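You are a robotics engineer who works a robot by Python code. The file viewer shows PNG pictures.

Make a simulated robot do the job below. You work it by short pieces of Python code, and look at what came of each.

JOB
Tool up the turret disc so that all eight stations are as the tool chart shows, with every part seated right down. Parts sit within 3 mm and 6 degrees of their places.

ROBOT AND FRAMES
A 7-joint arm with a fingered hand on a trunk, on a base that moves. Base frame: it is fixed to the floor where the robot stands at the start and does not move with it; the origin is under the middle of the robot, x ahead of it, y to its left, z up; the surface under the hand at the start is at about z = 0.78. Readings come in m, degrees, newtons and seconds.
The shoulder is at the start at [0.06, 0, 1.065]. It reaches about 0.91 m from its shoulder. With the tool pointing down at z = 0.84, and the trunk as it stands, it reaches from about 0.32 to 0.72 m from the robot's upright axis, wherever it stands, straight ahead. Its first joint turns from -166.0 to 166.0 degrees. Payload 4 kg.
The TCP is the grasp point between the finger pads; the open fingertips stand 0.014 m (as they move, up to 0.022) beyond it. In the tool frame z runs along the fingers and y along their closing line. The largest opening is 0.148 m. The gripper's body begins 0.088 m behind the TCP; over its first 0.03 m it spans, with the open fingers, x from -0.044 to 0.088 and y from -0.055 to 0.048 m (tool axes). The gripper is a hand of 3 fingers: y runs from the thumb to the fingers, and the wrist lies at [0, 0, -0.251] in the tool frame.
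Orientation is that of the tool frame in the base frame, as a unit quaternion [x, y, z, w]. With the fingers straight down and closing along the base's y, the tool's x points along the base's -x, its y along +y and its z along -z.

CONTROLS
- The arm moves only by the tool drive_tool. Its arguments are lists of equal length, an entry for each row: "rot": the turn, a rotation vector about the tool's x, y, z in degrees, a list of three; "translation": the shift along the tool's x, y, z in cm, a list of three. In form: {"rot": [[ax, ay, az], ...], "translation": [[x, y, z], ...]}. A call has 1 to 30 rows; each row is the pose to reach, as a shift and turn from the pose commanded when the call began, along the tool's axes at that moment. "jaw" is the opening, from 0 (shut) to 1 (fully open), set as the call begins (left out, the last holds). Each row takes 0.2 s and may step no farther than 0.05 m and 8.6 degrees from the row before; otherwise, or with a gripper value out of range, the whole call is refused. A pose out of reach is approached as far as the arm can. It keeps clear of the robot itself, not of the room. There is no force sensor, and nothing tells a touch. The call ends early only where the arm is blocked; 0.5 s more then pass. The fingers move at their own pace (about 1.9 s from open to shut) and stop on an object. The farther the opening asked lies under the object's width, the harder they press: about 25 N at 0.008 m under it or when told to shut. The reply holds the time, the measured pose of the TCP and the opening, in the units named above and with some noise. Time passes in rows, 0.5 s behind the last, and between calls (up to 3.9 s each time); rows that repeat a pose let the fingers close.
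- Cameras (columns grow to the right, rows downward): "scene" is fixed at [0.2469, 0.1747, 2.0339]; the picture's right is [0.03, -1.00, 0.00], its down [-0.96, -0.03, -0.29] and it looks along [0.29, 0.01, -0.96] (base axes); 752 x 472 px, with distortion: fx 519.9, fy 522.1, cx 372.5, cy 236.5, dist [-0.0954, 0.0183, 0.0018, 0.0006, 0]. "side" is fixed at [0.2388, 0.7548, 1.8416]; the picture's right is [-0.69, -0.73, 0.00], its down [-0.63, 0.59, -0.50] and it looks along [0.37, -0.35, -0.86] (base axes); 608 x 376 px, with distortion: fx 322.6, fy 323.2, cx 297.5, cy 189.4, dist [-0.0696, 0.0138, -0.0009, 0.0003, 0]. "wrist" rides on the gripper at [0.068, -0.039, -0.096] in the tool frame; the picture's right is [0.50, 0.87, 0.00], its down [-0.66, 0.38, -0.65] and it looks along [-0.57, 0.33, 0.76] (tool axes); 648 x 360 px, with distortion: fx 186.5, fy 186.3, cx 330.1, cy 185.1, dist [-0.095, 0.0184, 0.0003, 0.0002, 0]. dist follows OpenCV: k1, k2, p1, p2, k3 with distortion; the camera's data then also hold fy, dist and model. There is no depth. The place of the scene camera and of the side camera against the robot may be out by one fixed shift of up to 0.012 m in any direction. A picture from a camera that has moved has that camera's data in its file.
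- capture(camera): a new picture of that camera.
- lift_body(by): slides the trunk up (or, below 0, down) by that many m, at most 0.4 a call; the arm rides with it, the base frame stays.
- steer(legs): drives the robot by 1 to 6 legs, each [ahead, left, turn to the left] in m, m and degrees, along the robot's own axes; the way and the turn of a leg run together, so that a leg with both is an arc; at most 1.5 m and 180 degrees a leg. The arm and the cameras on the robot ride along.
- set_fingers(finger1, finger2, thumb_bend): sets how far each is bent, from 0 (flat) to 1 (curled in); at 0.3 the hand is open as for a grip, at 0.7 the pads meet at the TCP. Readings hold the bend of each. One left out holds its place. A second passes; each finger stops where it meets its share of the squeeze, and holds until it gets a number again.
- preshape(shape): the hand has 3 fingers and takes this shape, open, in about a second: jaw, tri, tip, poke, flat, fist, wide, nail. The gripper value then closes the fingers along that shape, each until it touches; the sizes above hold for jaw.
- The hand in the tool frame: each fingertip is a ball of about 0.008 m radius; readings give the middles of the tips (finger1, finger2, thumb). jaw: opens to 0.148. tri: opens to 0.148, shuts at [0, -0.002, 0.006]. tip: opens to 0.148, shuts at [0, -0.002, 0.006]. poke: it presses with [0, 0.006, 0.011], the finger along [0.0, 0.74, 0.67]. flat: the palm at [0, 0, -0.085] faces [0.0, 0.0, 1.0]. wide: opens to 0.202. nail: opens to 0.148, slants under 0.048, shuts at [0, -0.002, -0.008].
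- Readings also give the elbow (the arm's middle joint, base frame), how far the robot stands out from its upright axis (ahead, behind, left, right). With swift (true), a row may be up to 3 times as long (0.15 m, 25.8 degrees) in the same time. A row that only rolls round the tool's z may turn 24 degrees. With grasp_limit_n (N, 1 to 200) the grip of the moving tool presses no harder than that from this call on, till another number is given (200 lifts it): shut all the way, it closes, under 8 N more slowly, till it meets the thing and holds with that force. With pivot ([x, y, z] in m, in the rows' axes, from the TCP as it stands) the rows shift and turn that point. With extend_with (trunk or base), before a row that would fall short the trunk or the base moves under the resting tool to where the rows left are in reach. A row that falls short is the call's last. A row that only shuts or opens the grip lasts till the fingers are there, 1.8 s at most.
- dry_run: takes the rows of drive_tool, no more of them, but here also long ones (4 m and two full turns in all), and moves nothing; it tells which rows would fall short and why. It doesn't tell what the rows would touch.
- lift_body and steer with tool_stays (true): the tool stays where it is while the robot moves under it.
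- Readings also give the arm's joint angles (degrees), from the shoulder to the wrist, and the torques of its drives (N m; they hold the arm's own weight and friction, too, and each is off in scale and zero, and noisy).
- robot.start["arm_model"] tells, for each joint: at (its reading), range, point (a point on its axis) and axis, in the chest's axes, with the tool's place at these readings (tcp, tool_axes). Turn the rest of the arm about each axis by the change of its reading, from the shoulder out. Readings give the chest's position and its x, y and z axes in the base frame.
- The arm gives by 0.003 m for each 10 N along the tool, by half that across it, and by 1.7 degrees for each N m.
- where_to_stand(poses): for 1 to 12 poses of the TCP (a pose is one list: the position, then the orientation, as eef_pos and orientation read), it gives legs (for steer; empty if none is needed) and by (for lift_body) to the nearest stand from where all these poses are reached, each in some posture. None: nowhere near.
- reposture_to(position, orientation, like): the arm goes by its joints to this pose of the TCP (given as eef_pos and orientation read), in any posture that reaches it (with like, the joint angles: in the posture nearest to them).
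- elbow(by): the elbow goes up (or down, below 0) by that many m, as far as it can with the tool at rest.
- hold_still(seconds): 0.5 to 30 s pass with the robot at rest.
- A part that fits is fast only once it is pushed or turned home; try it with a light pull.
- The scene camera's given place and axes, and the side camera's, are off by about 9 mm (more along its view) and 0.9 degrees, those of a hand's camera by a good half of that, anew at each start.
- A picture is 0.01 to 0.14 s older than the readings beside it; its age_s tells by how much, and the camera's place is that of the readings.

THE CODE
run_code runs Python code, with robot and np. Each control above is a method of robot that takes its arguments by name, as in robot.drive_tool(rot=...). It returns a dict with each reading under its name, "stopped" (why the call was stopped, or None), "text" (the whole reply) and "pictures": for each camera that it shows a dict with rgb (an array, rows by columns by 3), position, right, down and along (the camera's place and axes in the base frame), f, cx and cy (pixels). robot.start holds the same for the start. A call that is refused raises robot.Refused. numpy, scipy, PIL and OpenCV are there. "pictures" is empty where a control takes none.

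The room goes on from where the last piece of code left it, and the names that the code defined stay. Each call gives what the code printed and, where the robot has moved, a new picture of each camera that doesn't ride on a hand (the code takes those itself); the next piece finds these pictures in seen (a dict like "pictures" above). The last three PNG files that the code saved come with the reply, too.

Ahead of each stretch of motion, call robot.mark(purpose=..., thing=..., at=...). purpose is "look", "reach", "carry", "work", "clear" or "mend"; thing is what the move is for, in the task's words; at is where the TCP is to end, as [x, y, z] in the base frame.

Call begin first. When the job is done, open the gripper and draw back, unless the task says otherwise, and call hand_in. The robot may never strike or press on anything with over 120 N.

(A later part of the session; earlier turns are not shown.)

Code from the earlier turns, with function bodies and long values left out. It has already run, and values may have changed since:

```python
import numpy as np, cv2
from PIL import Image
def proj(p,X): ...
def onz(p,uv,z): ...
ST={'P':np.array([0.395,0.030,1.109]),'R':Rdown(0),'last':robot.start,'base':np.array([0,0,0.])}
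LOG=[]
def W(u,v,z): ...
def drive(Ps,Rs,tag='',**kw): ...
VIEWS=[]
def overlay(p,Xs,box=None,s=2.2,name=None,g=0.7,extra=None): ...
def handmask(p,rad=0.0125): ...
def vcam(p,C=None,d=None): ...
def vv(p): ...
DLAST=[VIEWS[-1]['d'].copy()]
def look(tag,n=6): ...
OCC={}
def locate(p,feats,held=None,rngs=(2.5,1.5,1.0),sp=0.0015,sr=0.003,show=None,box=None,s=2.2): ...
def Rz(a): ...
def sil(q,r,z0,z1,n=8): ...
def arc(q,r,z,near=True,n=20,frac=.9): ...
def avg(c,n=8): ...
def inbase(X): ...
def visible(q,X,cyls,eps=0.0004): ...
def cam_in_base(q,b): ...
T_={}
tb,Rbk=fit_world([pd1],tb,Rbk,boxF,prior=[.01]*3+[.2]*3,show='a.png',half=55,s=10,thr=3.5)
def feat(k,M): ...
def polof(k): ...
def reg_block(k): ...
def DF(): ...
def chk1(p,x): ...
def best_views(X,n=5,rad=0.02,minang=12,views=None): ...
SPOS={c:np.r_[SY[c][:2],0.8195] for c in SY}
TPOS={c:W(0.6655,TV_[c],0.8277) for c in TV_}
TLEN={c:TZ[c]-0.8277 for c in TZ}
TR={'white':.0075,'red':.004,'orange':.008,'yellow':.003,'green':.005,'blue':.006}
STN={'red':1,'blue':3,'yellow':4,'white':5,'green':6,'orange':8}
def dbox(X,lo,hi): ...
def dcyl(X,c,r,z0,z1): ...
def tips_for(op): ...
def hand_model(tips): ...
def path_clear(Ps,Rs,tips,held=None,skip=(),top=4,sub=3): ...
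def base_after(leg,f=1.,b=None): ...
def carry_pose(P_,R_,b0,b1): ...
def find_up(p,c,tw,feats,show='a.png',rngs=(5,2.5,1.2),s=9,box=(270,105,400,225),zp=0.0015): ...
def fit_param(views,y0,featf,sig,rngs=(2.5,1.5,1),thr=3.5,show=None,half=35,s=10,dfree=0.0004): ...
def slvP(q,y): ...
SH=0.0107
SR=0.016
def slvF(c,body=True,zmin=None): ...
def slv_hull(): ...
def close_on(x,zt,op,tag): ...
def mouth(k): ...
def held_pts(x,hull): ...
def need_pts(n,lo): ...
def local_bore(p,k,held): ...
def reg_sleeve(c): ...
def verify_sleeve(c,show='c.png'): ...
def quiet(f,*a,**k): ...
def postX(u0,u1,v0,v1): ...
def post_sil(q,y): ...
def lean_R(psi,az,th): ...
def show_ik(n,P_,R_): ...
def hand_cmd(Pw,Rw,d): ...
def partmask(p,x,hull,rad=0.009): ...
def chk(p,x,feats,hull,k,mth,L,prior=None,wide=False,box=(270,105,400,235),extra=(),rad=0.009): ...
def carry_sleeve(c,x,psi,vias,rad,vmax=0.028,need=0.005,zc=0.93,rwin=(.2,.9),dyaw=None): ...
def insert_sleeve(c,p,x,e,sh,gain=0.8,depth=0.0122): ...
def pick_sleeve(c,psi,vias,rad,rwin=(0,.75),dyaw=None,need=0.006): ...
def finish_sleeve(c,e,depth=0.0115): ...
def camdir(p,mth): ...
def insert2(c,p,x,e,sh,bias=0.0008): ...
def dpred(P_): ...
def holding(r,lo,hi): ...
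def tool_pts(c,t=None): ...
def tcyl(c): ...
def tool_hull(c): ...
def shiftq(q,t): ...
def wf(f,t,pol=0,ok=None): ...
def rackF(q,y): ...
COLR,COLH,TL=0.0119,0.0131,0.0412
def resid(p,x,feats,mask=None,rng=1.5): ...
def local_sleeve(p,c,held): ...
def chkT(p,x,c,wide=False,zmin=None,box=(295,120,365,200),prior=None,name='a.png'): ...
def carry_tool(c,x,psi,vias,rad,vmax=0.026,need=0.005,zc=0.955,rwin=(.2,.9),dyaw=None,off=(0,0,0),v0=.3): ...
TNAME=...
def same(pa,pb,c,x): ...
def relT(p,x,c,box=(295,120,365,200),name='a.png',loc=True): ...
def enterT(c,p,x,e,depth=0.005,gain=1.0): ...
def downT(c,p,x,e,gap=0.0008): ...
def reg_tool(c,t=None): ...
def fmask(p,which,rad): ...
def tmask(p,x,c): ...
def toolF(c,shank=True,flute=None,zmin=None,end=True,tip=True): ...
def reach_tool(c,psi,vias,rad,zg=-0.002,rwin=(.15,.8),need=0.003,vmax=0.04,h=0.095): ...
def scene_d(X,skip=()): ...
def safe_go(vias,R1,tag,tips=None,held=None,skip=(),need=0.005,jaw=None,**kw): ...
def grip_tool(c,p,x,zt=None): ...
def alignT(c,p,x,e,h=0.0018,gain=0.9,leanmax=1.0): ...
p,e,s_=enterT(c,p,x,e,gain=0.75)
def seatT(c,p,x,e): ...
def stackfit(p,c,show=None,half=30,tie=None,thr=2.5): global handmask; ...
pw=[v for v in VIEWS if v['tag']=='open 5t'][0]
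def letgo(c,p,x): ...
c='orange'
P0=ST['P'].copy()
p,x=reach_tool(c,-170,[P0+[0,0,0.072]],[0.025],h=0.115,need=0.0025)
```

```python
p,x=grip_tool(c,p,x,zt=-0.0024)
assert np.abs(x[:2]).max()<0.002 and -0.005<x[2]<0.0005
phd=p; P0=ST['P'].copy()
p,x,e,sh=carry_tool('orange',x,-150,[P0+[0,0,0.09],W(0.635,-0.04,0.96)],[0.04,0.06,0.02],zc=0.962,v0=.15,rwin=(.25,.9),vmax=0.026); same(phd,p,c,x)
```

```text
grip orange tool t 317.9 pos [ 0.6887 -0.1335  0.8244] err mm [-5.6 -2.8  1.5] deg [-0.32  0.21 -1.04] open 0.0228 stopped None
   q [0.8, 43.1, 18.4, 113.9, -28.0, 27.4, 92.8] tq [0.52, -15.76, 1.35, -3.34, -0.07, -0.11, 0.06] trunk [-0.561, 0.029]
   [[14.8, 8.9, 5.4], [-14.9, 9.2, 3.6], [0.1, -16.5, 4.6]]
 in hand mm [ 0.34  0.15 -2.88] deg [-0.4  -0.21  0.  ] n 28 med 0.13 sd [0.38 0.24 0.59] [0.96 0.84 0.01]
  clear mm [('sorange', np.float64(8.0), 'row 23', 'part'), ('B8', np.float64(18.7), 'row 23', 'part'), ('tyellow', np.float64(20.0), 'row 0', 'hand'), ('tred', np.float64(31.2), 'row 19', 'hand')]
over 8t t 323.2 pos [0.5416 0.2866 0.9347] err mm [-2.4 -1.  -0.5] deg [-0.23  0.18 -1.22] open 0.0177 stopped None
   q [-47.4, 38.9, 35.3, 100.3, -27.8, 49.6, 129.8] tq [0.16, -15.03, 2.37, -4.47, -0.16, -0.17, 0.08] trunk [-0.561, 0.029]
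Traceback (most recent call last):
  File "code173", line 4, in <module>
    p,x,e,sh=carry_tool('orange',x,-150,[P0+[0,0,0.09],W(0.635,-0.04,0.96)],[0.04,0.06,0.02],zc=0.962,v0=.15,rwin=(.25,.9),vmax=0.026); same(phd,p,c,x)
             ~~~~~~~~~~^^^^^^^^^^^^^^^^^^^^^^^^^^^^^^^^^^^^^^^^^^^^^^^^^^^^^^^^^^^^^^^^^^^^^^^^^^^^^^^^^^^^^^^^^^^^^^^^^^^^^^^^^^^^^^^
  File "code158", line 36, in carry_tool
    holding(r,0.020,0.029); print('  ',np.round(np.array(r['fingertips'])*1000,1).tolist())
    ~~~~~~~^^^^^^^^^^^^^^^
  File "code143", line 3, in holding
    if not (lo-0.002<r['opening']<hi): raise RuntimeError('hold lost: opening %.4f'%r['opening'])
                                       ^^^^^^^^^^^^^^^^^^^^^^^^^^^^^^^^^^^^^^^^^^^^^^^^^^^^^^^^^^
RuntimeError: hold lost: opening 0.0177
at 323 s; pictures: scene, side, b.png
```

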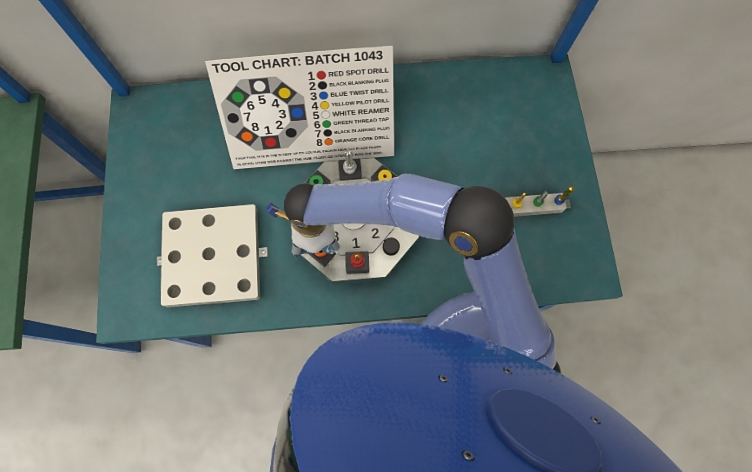

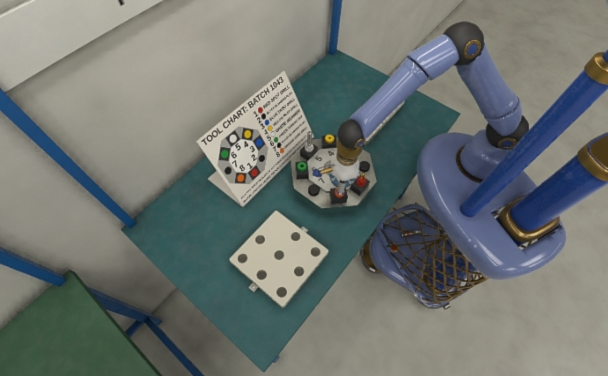

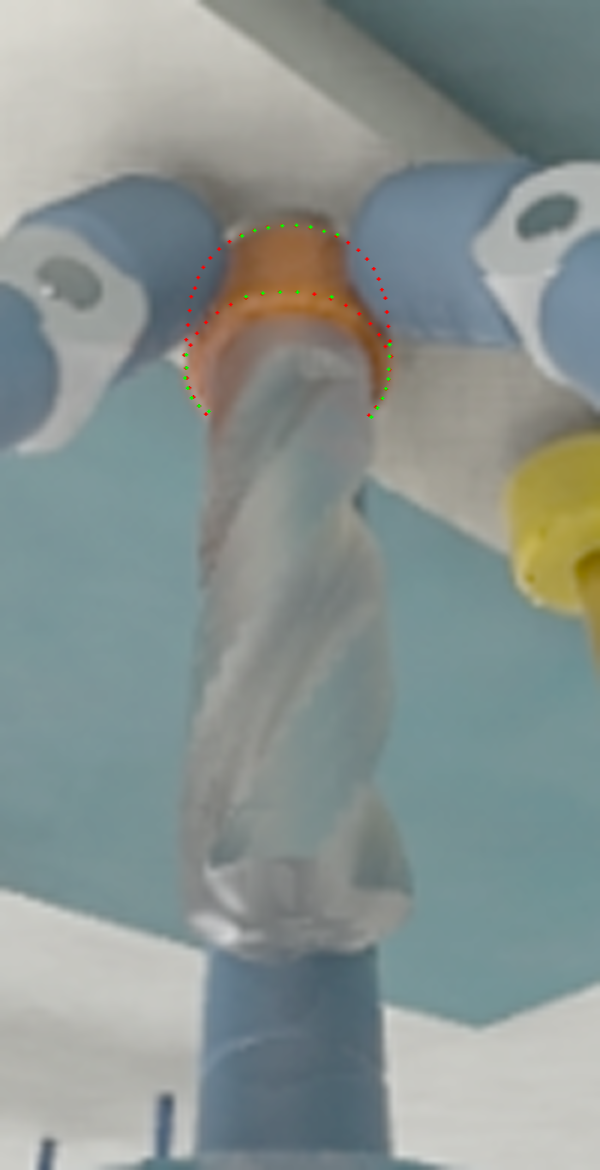

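```python
print(ST['last']['text'])
p=look('lost orange',10); overlay(vv(p),[],name='a.png',s=2.5); overlay(vv(p),[],name='b.png',box=(270,100,390,320),s=5)
sc=avg('scene',8); sd_=avg('side',8)
A=cv2.resize(np.ascontiguousarray(sc['rgb'][140:300,270:600]).astype(np.uint8),None,fx=4,fy=4,interpolation=cv2.INTER_CUBIC); B=cv2.resize(np.ascontiguousarray(sd_['rgb'][90:230,265:430]).astype(np.uint8),None,fx=8,fy=8,interpolation=cv2.INTER_CUBIC)
Image.fromarray(np.vstack([A,B])).save('c.png')
```

```text
time: 323.2
eef_pos: [0.5416, 0.2866, 0.9347]
orientation: [0.949, 0.315, -0.001, -0.004]
opening: 0.0177
shape: jaw
bend: [0.65, 0.65, 0.65]
fingertips: [[0.0143, 0.009, 0.0056], [-0.0151, 0.0089, 0.0064], [-0.0006, -0.0169, 0.0064]]
joint angles: [-47.4, 38.9, 35.3, 100.3, -27.8, 49.6, 129.8]
joint torques: [0.16, -15.03, 2.37, -4.47, -0.16, -0.17, 0.08]
elbow: [0.4664, 0.0261, 1.3682]
joints allow a turn about the tool's z of: [90.0, -330.0]
trunk travel left (down, up): [-0.561, 0.029]
robot x, y, heading: [0.214, -0.0868, -18.4]
stands out: [0.269, 0.332, 0.565, 0.308]
chest position: [0.2131, -0.0858, 1.126]
chest axes: [[0.9489, -0.3156, 0.0], [0.3156, 0.9489, -0.0002], [0.0001, 0.0001, 1.0]]
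at 323 s; pictures: a.png, b.png, c.png
```

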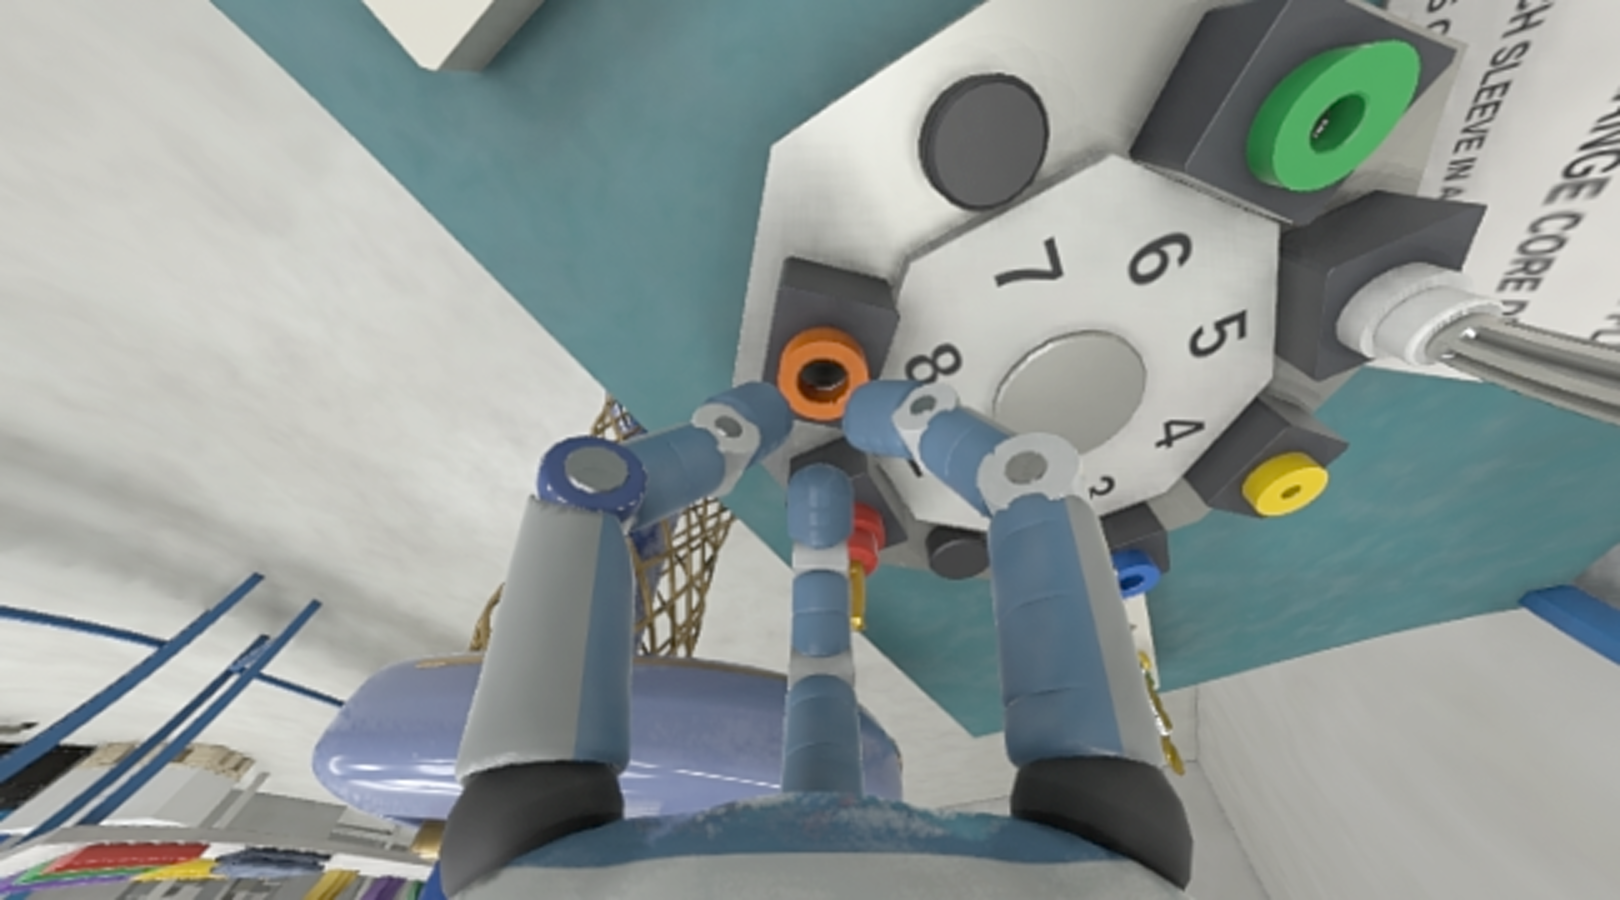

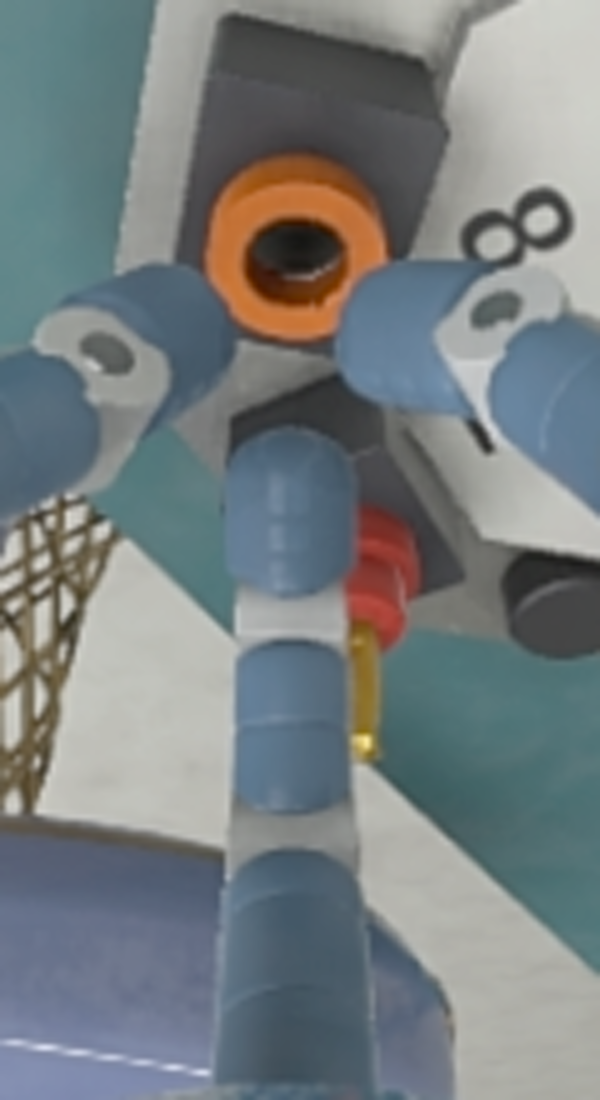

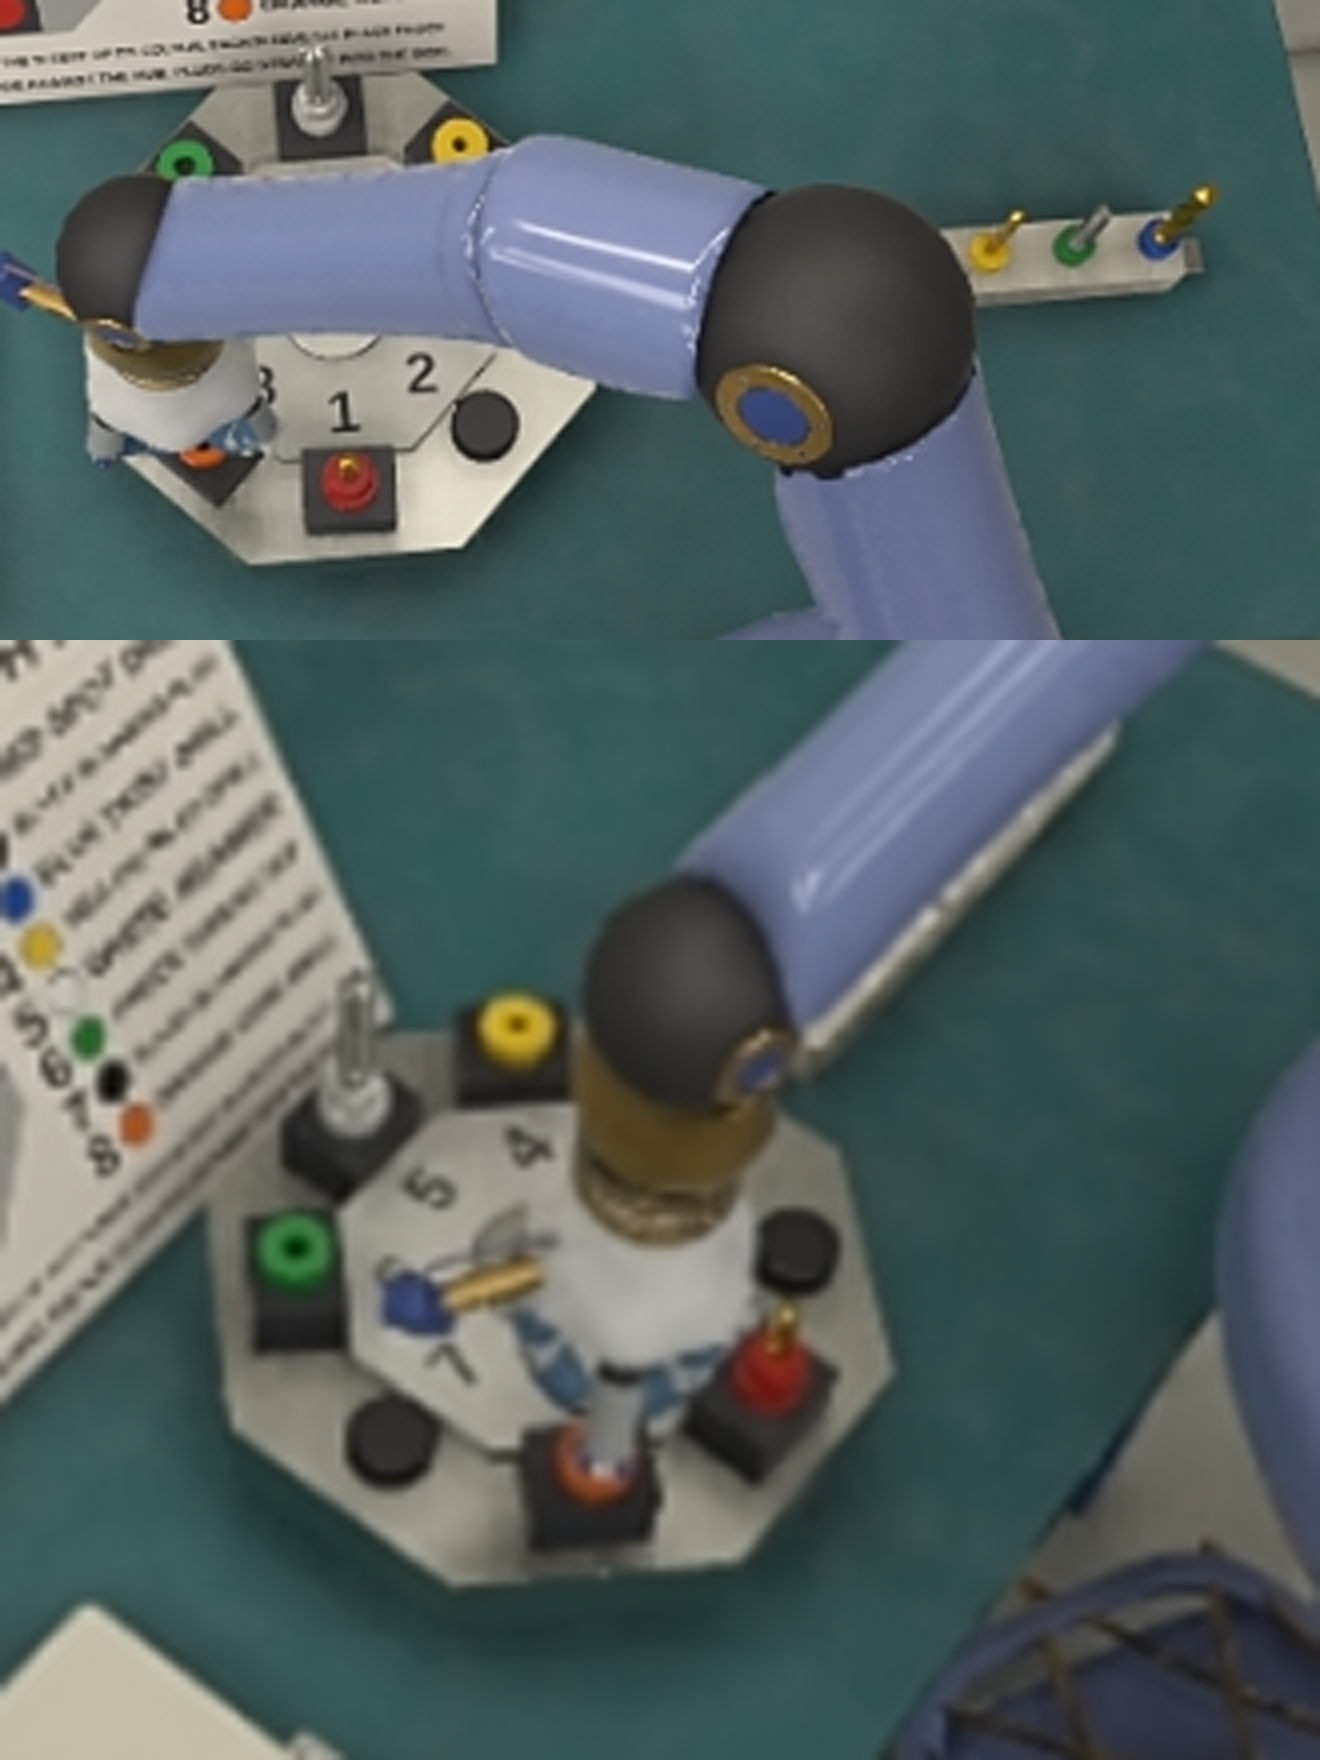

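```python
DLAST[0]=dpred(SPOS['orange']); p['d']=DLAST[0].copy(); locate(p,DF(),rngs=(4,2.5,1.5,1),sp=0.003,sr=0.005); plost=p
Xs=tool_pts('orange'); uv=proj(vv(p),np.vstack(Xs)); print(uv.min(0),uv.max(0))
a=overlay(vv(p),Xs,box=(425,215,495,320),s=10,g=.7); b=overlay(vv(p),[],box=(425,215,495,320),s=10,g=.7); Image.fromarray(np.hstack([a,b])).save('a.png')
for v_,n_ in((sc,'scene'),(sd_,'side')):
    v_['cam']=n_; v_['d']=np.zeros(6); print(n_,proj(vv(v_),np.array([TPOS['orange'],TPOS['orange']+[0,0,.062]])))
overlay(vv(sc),[],name='b.png',s=2); overlay(vv(sd_),[],name='c.png',s=2.5)
```

```text
hand off mm [-1.92 -2.36 -0.2 ] deg [-0.27 -0.04 -1.17] n 213 med 0.20 sd [0.13 0.13 0.18] [0.05 0.07 0.04]
[445.5635 250.6265] [470.3824 286.2208]
scene [[495.5989 204.3851]
 [501.8357 195.6265]]
side [[380.5907 116.6709]
 [383.9316 105.9574]]
at 323 s; pictures: a.png, b.png, c.png
```

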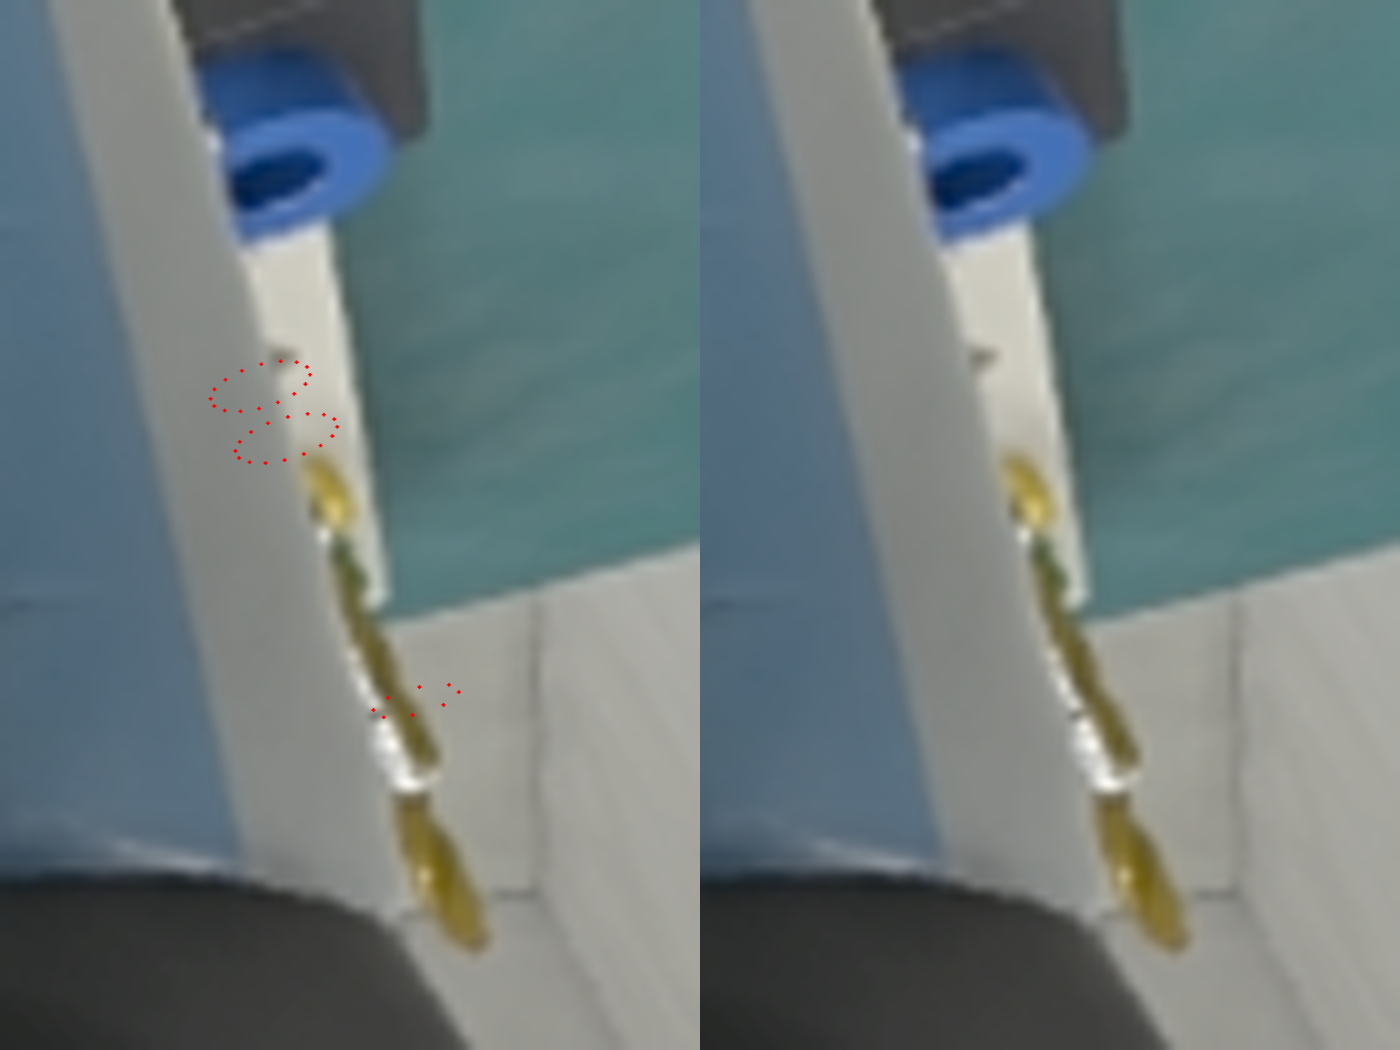

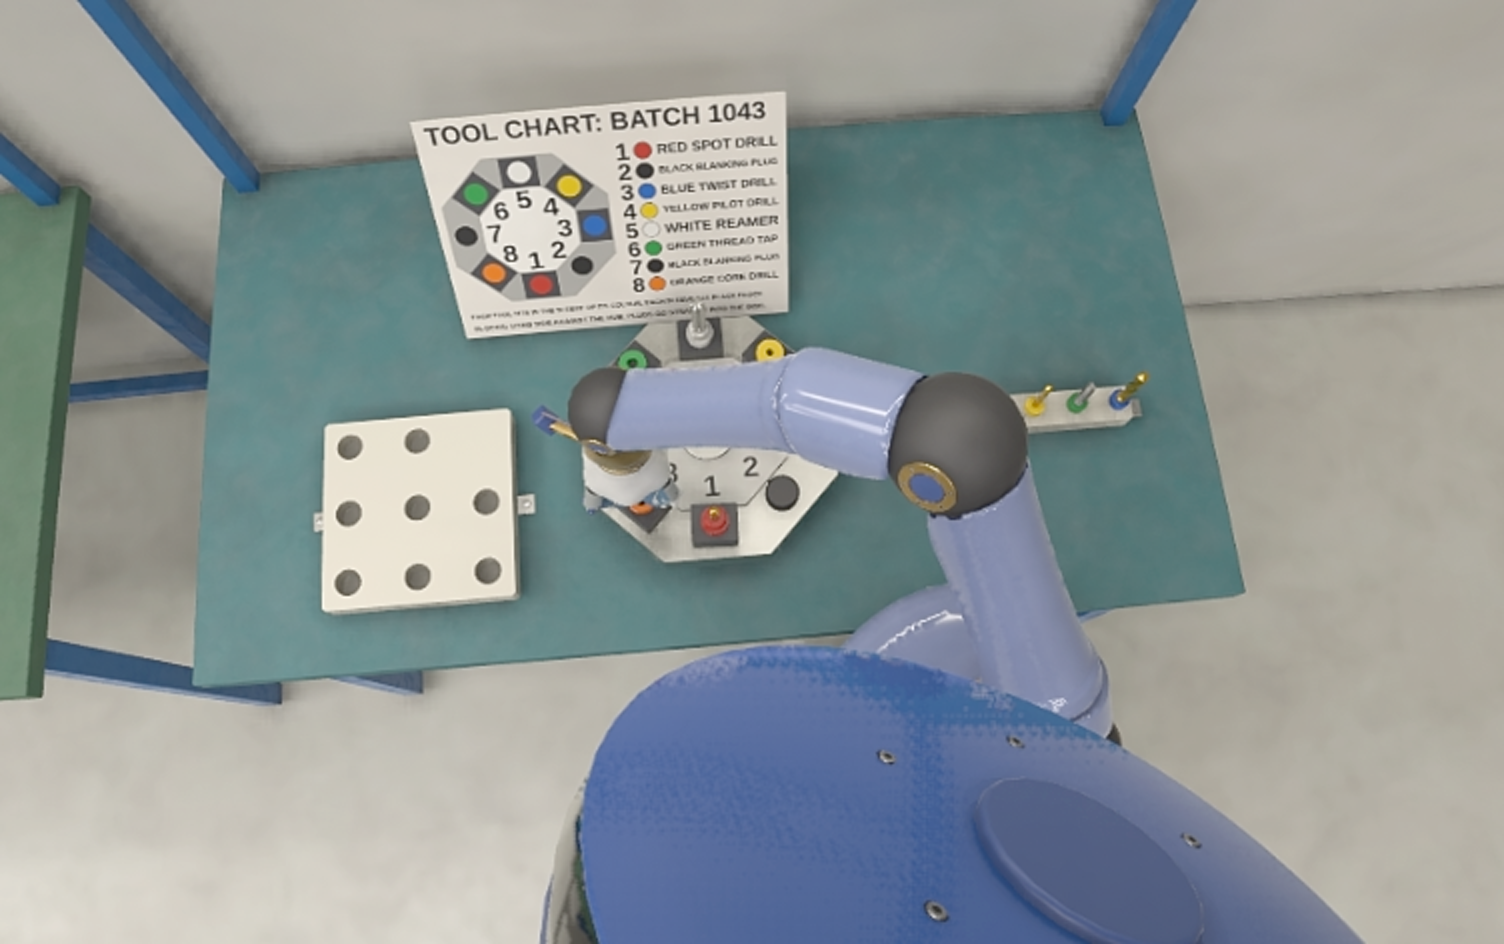

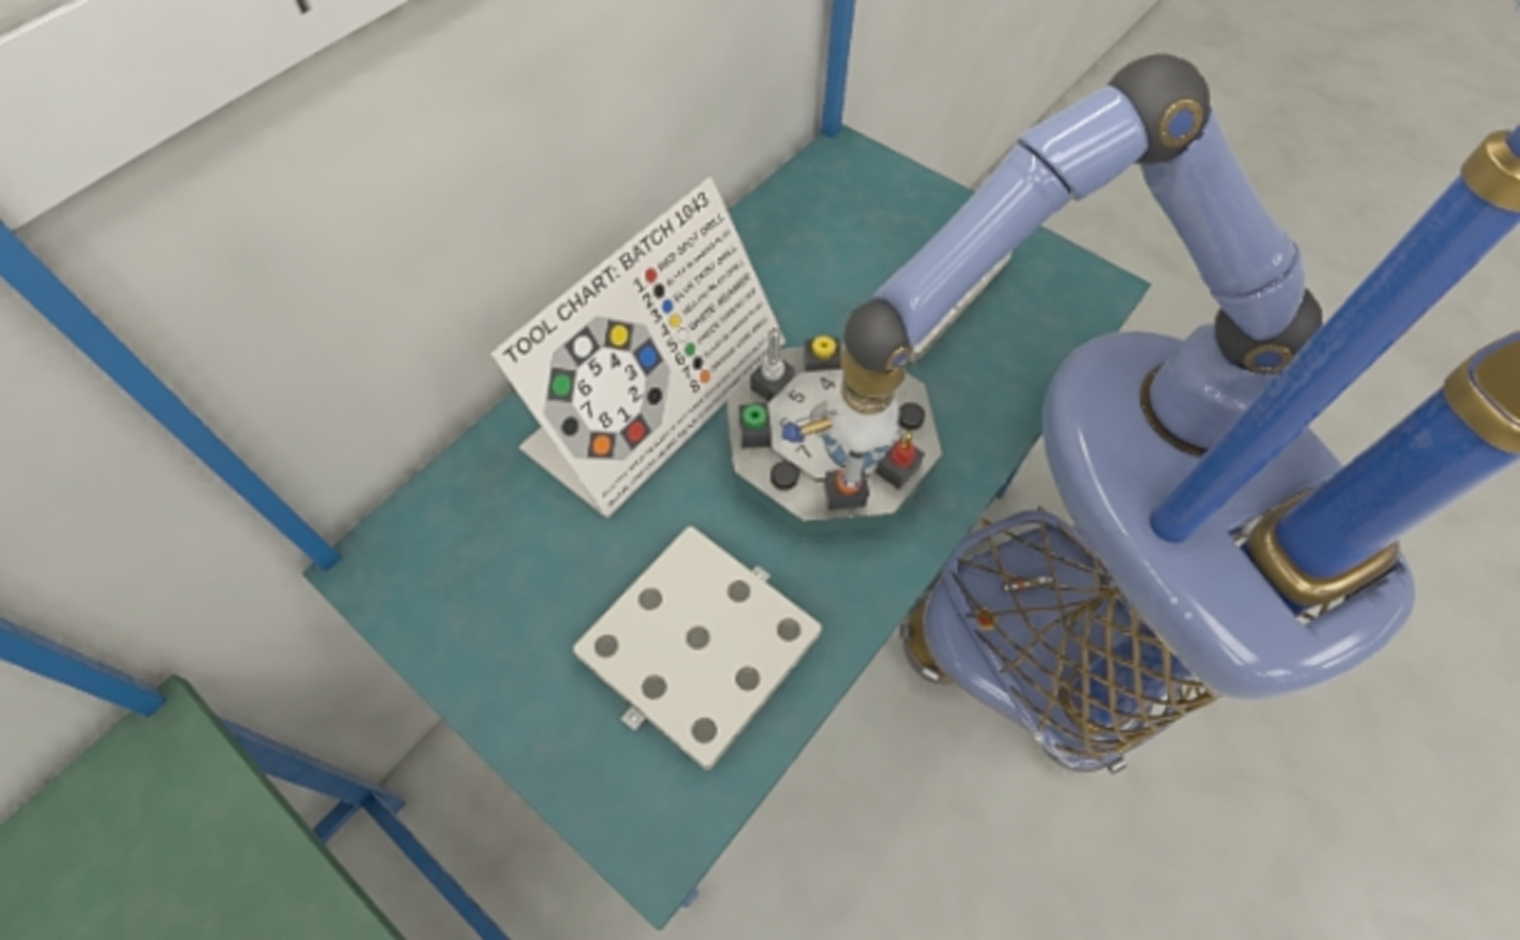

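```python
sd_=avg('side',30); sd_['cam']='side'; sd_['d']=np.zeros(6)
overlay(vv(sd_),[],box=(360,190,480,290),s=12,name='a.png',g=.7)
for i,l in enumerate(LOG):
    tag=l[0] if not isinstance(l,dict) else l.get('tag')
    r=l[-1] if not isinstance(l,dict) else l.get('r',l)
    if i==0: print(type(l),[type(a) for a in l] if not isinstance(l,dict) else l.keys())
tags=[(l[0] if not isinstance(l,dict) else l.get('tag')) for l in LOG]; i0=tags.index('over deck')
for l in LOG[i0-8:i0+22]:
    r=[a for a in l if isinstance(a,dict)][0] if not isinstance(l,dict) else l.get('r',l)
    print(l[0] if not isinstance(l,dict) else l['tag'],r['time'],r['eef_pos'],r['orientation'],r['opening'],r['joint angles'],r['robot x, y, heading'],r['trunk travel left (down, up)'])
print([v['tag'] for v in VIEWS])
```

```text
<class 'dict'> dict_keys(['tag', 'P', 'R', 'r'])
close 124.8 [0.5451, 0.5005, 0.8286] [-0.018, 0.949, 0.006, 0.315] 0.0364 [-43.2, 28.8, -11.9, 143.4, -141.0, 26.7, 88.6] [0.1228, 0.3146, 6.8] [-0.5, 0.09]
lift 126.0 [0.5446, 0.5022, 0.845] [-0.019, 0.949, 0.007, 0.315] 0.0364 [-45.0, 25.5, -13.9, 143.7, -137.7, 24.2, 84.6] [0.1228, 0.3147, 6.8] [-0.5, 0.09]
over 2 131.2 [0.5824, 0.1139, 0.9022] [0.672, 0.566, 0.353, -0.32] 0.0362 [37.5, 58.5, -29.5, 77.9, -122.6, -103.9, 115.6] [0.1228, 0.3147, 6.8] [-0.5, 0.09]
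enter 2 132.8 [0.5846, 0.1118, 0.8883] [0.669, 0.572, 0.356, -0.313] 0.0361 [37.5, 59.9, -29.2, 77.6, -122.1, -102.6, 114.0] [0.1228, 0.3147, 6.8] [-0.5, 0.09]
seat 2 133.8 [0.5834, 0.1136, 0.8741] [0.67, 0.571, 0.355, -0.315] 0.036 [37.7, 61.5, -29.0, 77.2, -121.7, -101.7, 113.5] [0.1228, 0.3147, 6.8] [-0.5, 0.09]
thumb open 134.8 [0.5837, 0.1135, 0.8743] [0.67, 0.571, 0.355, -0.315] 0.0463 [37.7, 61.5, -29.0, 77.2, -121.7, -101.7, 113.5] [0.1228, 0.3147, 6.8] [-0.5, 0.09]
up from 2 136.2 [0.553, 0.1134, 0.96] [0.67, 0.572, 0.354, -0.314] 0.0461 [39.7, 48.8, -27.7, 83.9, -128.4, -104.7, 116.0] [0.1228, 0.3147, 6.8] [-0.5, 0.09]
backed off 138.4 [0.1786, 0.0668, 0.9616] [0.67, 0.571, 0.355, -0.314] 0.0461 [39.7, 48.9, -27.7, 83.8, -128.4, -104.8, 116.0] [-0.2533, 0.2674, 6.9] [-0.501, 0.089]
over deck 143.8 [-0.1318, 0.4133, 0.4008] [-0.008, 0.972, 0.0, 0.233] 0.0461 [-92.5, 111.3, 4.7, 104.1, 49.0, -43.2, -32.1] [-0.2528, 0.2674, 6.9] [-0.501, 0.089]
shape 145.3 [-0.1321, 0.4135, 0.4005] [-0.008, 0.972, 0.0, 0.233] 0.0694 [-92.6, 111.2, 4.8, 104.0, 49.3, -43.1, -32.2] [-0.2528, 0.2674, 6.9] [-0.501, 0.089]
line up 146.2 [-0.1405, 0.4136, 0.3954] [-0.011, 0.971, 0.002, 0.237] 0.0694 [-94.0, 112.0, 5.8, 102.6, 51.4, -43.3, -33.4] [-0.2528, 0.2674, 6.9] [-0.501, 0.089]
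trunk 148.0 [-0.1407, 0.4127, 0.2968] [-0.011, 0.972, 0.002, 0.236] 0.0694 [-94.1, 112.4, 5.7, 102.2, 51.4, -43.1, -33.4] [-0.2528, 0.2674, 6.9] [-0.401, 0.189]
grip 149.2 [-0.1398, 0.4119, 0.296] [-0.01, 0.972, -0.001, 0.236] 0.0493 [-94.1, 112.5, 5.7, 102.0, 51.5, -42.9, -33.4] [-0.2528, 0.2674, 6.9] [-0.401, 0.189]
trunk 150.2 [-0.1412, 0.4134, 0.3248] [-0.01, 0.972, 0.003, 0.234] 0.0494 [-93.8, 112.5, 5.8, 102.2, 50.8, -43.5, -33.1] [-0.2528, 0.2674, 6.9] [-0.431, 0.159]
trunk 151.7 [-0.1404, 0.412, 0.3949] [-0.011, 0.972, -0.001, 0.236] 0.0494 [-93.9, 112.4, 5.8, 102.1, 51.6, -43.1, -33.8] [-0.2528, 0.2674, 6.9] [-0.501, 0.089]
over 1 158.2 [0.4238, 0.1803, 0.9565] [0.863, 0.053, 0.503, -0.021] 0.0489 [39.5, 33.2, 19.4, 115.1, -31.6, -26.2, 97.2] [-0.2528, 0.2674, 6.9] [-0.501, 0.089]
over 1 160.0 [0.509, 0.1763, 0.9086] [0.835, 0.056, 0.547, -0.024] 0.0489 [35.2, 51.0, 18.0, 96.7, -30.2, -30.5, 92.7] [-0.2528, 0.2674, 6.9] [-0.501, 0.089]
enter 1 161.5 [0.5088, 0.1723, 0.8958] [0.831, 0.061, 0.553, -0.027] 0.0489 [35.3, 53.1, 17.7, 96.4, -30.5, -32.8, 91.7] [-0.2528, 0.2674, 6.9] [-0.501, 0.089]
seat 1 162.5 [0.5087, 0.1739, 0.8758] [0.831, 0.054, 0.552, -0.034] 0.0489 [35.7, 55.8, 17.9, 95.4, -31.0, -34.1, 91.7] [-0.2528, 0.2674, 6.9] [-0.501, 0.089]
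let go 163.8 [0.5076, 0.1709, 0.8765] [0.83, 0.053, 0.554, -0.035] 0.071 [36.0, 55.9, 18.0, 95.4, -31.1, -34.3, 91.8] [-0.2529, 0.2674, 6.9] [-0.501, 0.089]
back from 1 166.6 [0.4638, 0.1639, 0.9354] [0.831, 0.053, 0.553, -0.036] 0.0598 [40.4, 43.8, 19.0, 107.1, -34.3, -34.5, 95.9] [-0.2528, 0.2674, 6.9] [-0.501, 0.089]
to blue 170.0 [0.4, 0.5048, 0.8785] [0.964, 0.265, -0.002, 0.001] 0.0441 [-7.0, 64.1, 20.1, 43.6, -18.8, 74.8, 87.6] [-0.2528, 0.2674, 6.9] [-0.501, 0.089]
stand B 174.4 [0.8453, 0.7123, 0.8778] [0.95, 0.313, -0.003, 0.001] 0.0441 [-6.9, 64.1, 20.2, 43.8, -18.8, 74.7, 87.6] [0.2178, 0.4095, 12.9] [-0.501, 0.089]
down blue 175.7 [0.8442, 0.7179, 0.8216] [0.95, 0.313, -0.003, 0.001] 0.0441 [-7.9, 68.9, 18.9, 44.1, -19.0, 69.5, 88.3] [0.2176, 0.4094, 12.9] [-0.501, 0.089]
grip blue 176.8 [0.8437, 0.7178, 0.8175] [0.95, 0.313, -0.003, 0.001] 0.0303 [-7.8, 69.0, 18.9, 44.4, -19.0, 69.1, 88.2] [0.2176, 0.4094, 12.9] [-0.501, 0.089]
lift blue 177.8 [0.8441, 0.7168, 0.8583] [0.95, 0.313, -0.002, 0.001] 0.0297 [-7.8, 65.4, 18.9, 44.3, -18.1, 72.6, 87.9] [0.2176, 0.4094, 12.9] [-0.501, 0.089]
over 3 182.8 [0.6459, 0.0989, 0.9285] [0.949, 0.315, -0.006, -0.012] 0.0299 [63.5, 32.4, 12.7, 92.4, -7.9, 57.6, 17.9] [0.2176, 0.4094, 12.9] [-0.501, 0.089]
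enter 3 184.7 [0.6502, 0.0995, 0.9142] [0.949, 0.315, 0.002, -0.01] 0.0296 [63.5, 33.7, 12.6, 93.3, -7.6, 54.8, 17.7] [0.2176, 0.4094, 12.9] [-0.501, 0.089]
seat 3 185.8 [0.6487, 0.099, 0.894] [0.949, 0.315, 0.002, -0.009] 0.0296 [63.1, 35.4, 12.0, 94.5, -7.9, 51.8, 17.9] [0.2176, 0.4094, 12.9] [-0.501, 0.089]
release 188.0 [0.6487, 0.1001, 0.9384] [0.949, 0.315, 0.003, -0.01] 0.0431 [63.3, 31.5, 12.3, 92.1, -6.6, 57.9, 17.1] [0.2176, 0.4094, 12.9] [-0.501, 0.089]
['start', 'standA', 'hover b1', 'pre b1', 'held b1', 'lift b1', 'lift b1 again', 'over 6', 'enter 6', 'seat 6', 'press 6', 'pull 6', 'after 6', 'pre b2', 'held b2', 'over 4', 'pre b4', 'held', 'lifted', 'over 4', 'enter 4', 'seat 4', 'after 4', 'pre b3', 'held', 'lifted', 'over 5', 'enter 5', 'seat 5', 'after 5', 'pre b6', 'held', 'lifted', 'over 3', 'enter 3', 'seat 3', 'after 3', 'pre b5', 'held', 'lifted', 'over 8', 'enter 8', 'seat 8', 'after 8', 'pre black blanking plug', 'held', 'lifted', 'over 7', 'enter 7', 'seat 7', 'after 7', 'pre black blanking plug', 'lifted', 'over 2', 'enter 2', 'seat 2', 'after 2', 'over lying plug', 'pre lying', 'held lying', 'lifted lying', 'over 2 lean', 'over 2b', 'enter 2b', 'seat 2b', 'released 2', 'backed', 'backed', 'over deck', 'pre deck', 'held deck', 'lifted deck', 'over 1', 'over 1b', 'enter 1', 'seat 1', 'after 1', 'hover blue', 'pre blue', 'held blue', 'lifted blue', 'over 3s', 'enter 3s', 'seat 3s', 'after 3s', 'stand C', 'hover yellow', 'pre yellow', 'held yellow', 'over 4s', 'enter 4s', 'after 4s', 'pre white', 'held white', 'over 5s', 'enter 5s', 'ease 5s', 'enter 5s', 'after 5s', 'pre orange', 'held orange', 'over 8s', 'align 8s', 'enter 8s', 'enter 8s', 'after 8s', 'hover green', 'pre green', 'held green', 'over 6s', 'align 6s', 'enter 6s', 'after 6s', 'stand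 D', 'hover red', 'pre red', 'held red', 'held red b', 'over 1s', 'align 1s', 'enter 1s', 'after 1s', 'hover white t', 'pre white t', 'held white t', 'lifted white t', 'over 5t', 'align 5t', 'enter 5t', 'down 5t', 'open 5t', 'pre red t', 'held red t', 'over 1t', 'align 1t', 'enter 1t', 'down 1t', 'open 1t', 'pre orange t', 'held orange t', 'lost orange']
at 323 s; pictures: a.png
```

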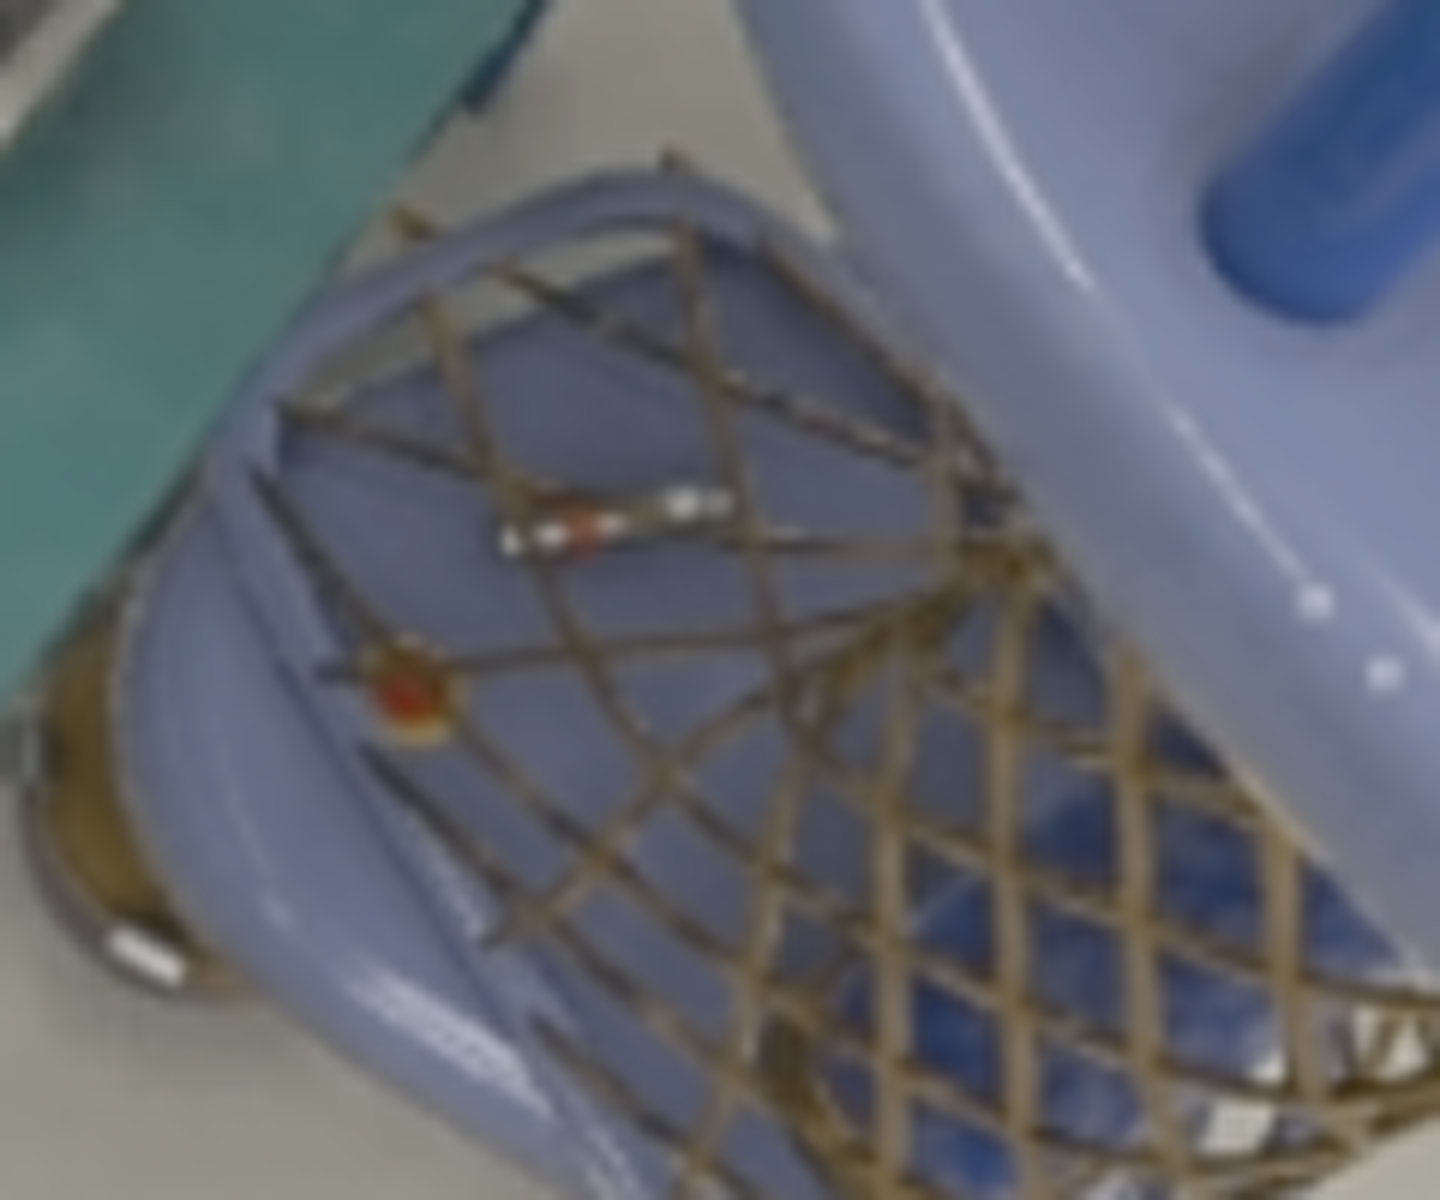

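```python
import linecache
ks=[k for k in linecache.cache if str(k).startswith('code')]
qs2=cam_in_base(vcam(sd_),ST['base']); us=lambda x,y:(np.array([x,y])+.5)/12-.5+[360,190]
pts={'shank end':(503,541),'collar':(582,528),'tip':(732,498),'btn':(405,693)}
for z in(0.266,0.276,0.29):
    X=onz(qs2,np.array([us(*a) for a in pts.values()]),z); print(z,np.round(X,3).tolist(),'len',np.linalg.norm(X[0]-X[2]).round(4))
print('block was',inbase(tb)[0] if False else None, [ (k,np.round(v,3)) for k,v in T_.items()])
for tag,nm in(('over deck','a.png'),('lifted deck','b.png')):
    v_=[v for v in VIEWS if v['tag']==tag][0]; overlay(vv(v_),[],name=nm,s=2.2)
print(robot.start['text'][:900])
```

```text
0.266 [[0.111, 0.05, 0.266], [0.101, 0.015, 0.266], [0.084, -0.053, 0.266], [0.07, 0.127, 0.266]] len 0.1067
0.276 [[0.108, 0.055, 0.276], [0.099, 0.02, 0.276], [0.082, -0.048, 0.276], [0.069, 0.131, 0.276]] len 0.106
0.29 [[0.105, 0.061, 0.29], [0.096, 0.027, 0.29], [0.079, -0.04, 0.29], [0.066, 0.137, 0.29]] len 0.105
block was None [('rr', array([0.112, 0.077, 0.31 ])), ('fr', array([0.142, 0.073, 0.307])), ('fl', array([0.147, 0.122, 0.309])), ('rl', array([0.116, 0.125, 0.313])), ('btn', array([0.075, 0.121, 0.278])), ('shank', array([0.162, 0.097, 0.294]))]
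time: 0.0
eef_pos: [0.3952, 0.0301, 1.1084]
orientation: [0.001, 1.0, 0.0, -0.001]
opening: 0.1479
shape: jaw
bend: [0.3, 0.3, 0.3]
fingertips: [[0.0712, 0.0411, 0.0065], [-0.0711, 0.0402, 0.0063], [0.0003, -0.082, 0.0058]]
joint angles: [-1.8, -3.9, 3.1, 108.1, 0.2, 75.8, -85.1]
joint torques: [0.45, -7.16, -0.46, -5.81, -0.11, -0.07, 0.06]
elbow: [0.0746, -0.0004, 1.402]
trunk travel left (down, up): [-0.5, 0.09]
robot x, y, heading: [0.0012, -0.0016, 0.2]
stands out: [0.477, 0.285, 0.328, 0.261]
chest position: [-0.0002, 0.0007, 1.0657]
chest axes: [[1.0, 0.0, 0.0], [0.0, 1.0, -0.0001], [0.0, 0.0001, 1.0]]
at 323 s; pictures: a.png, b.png
```

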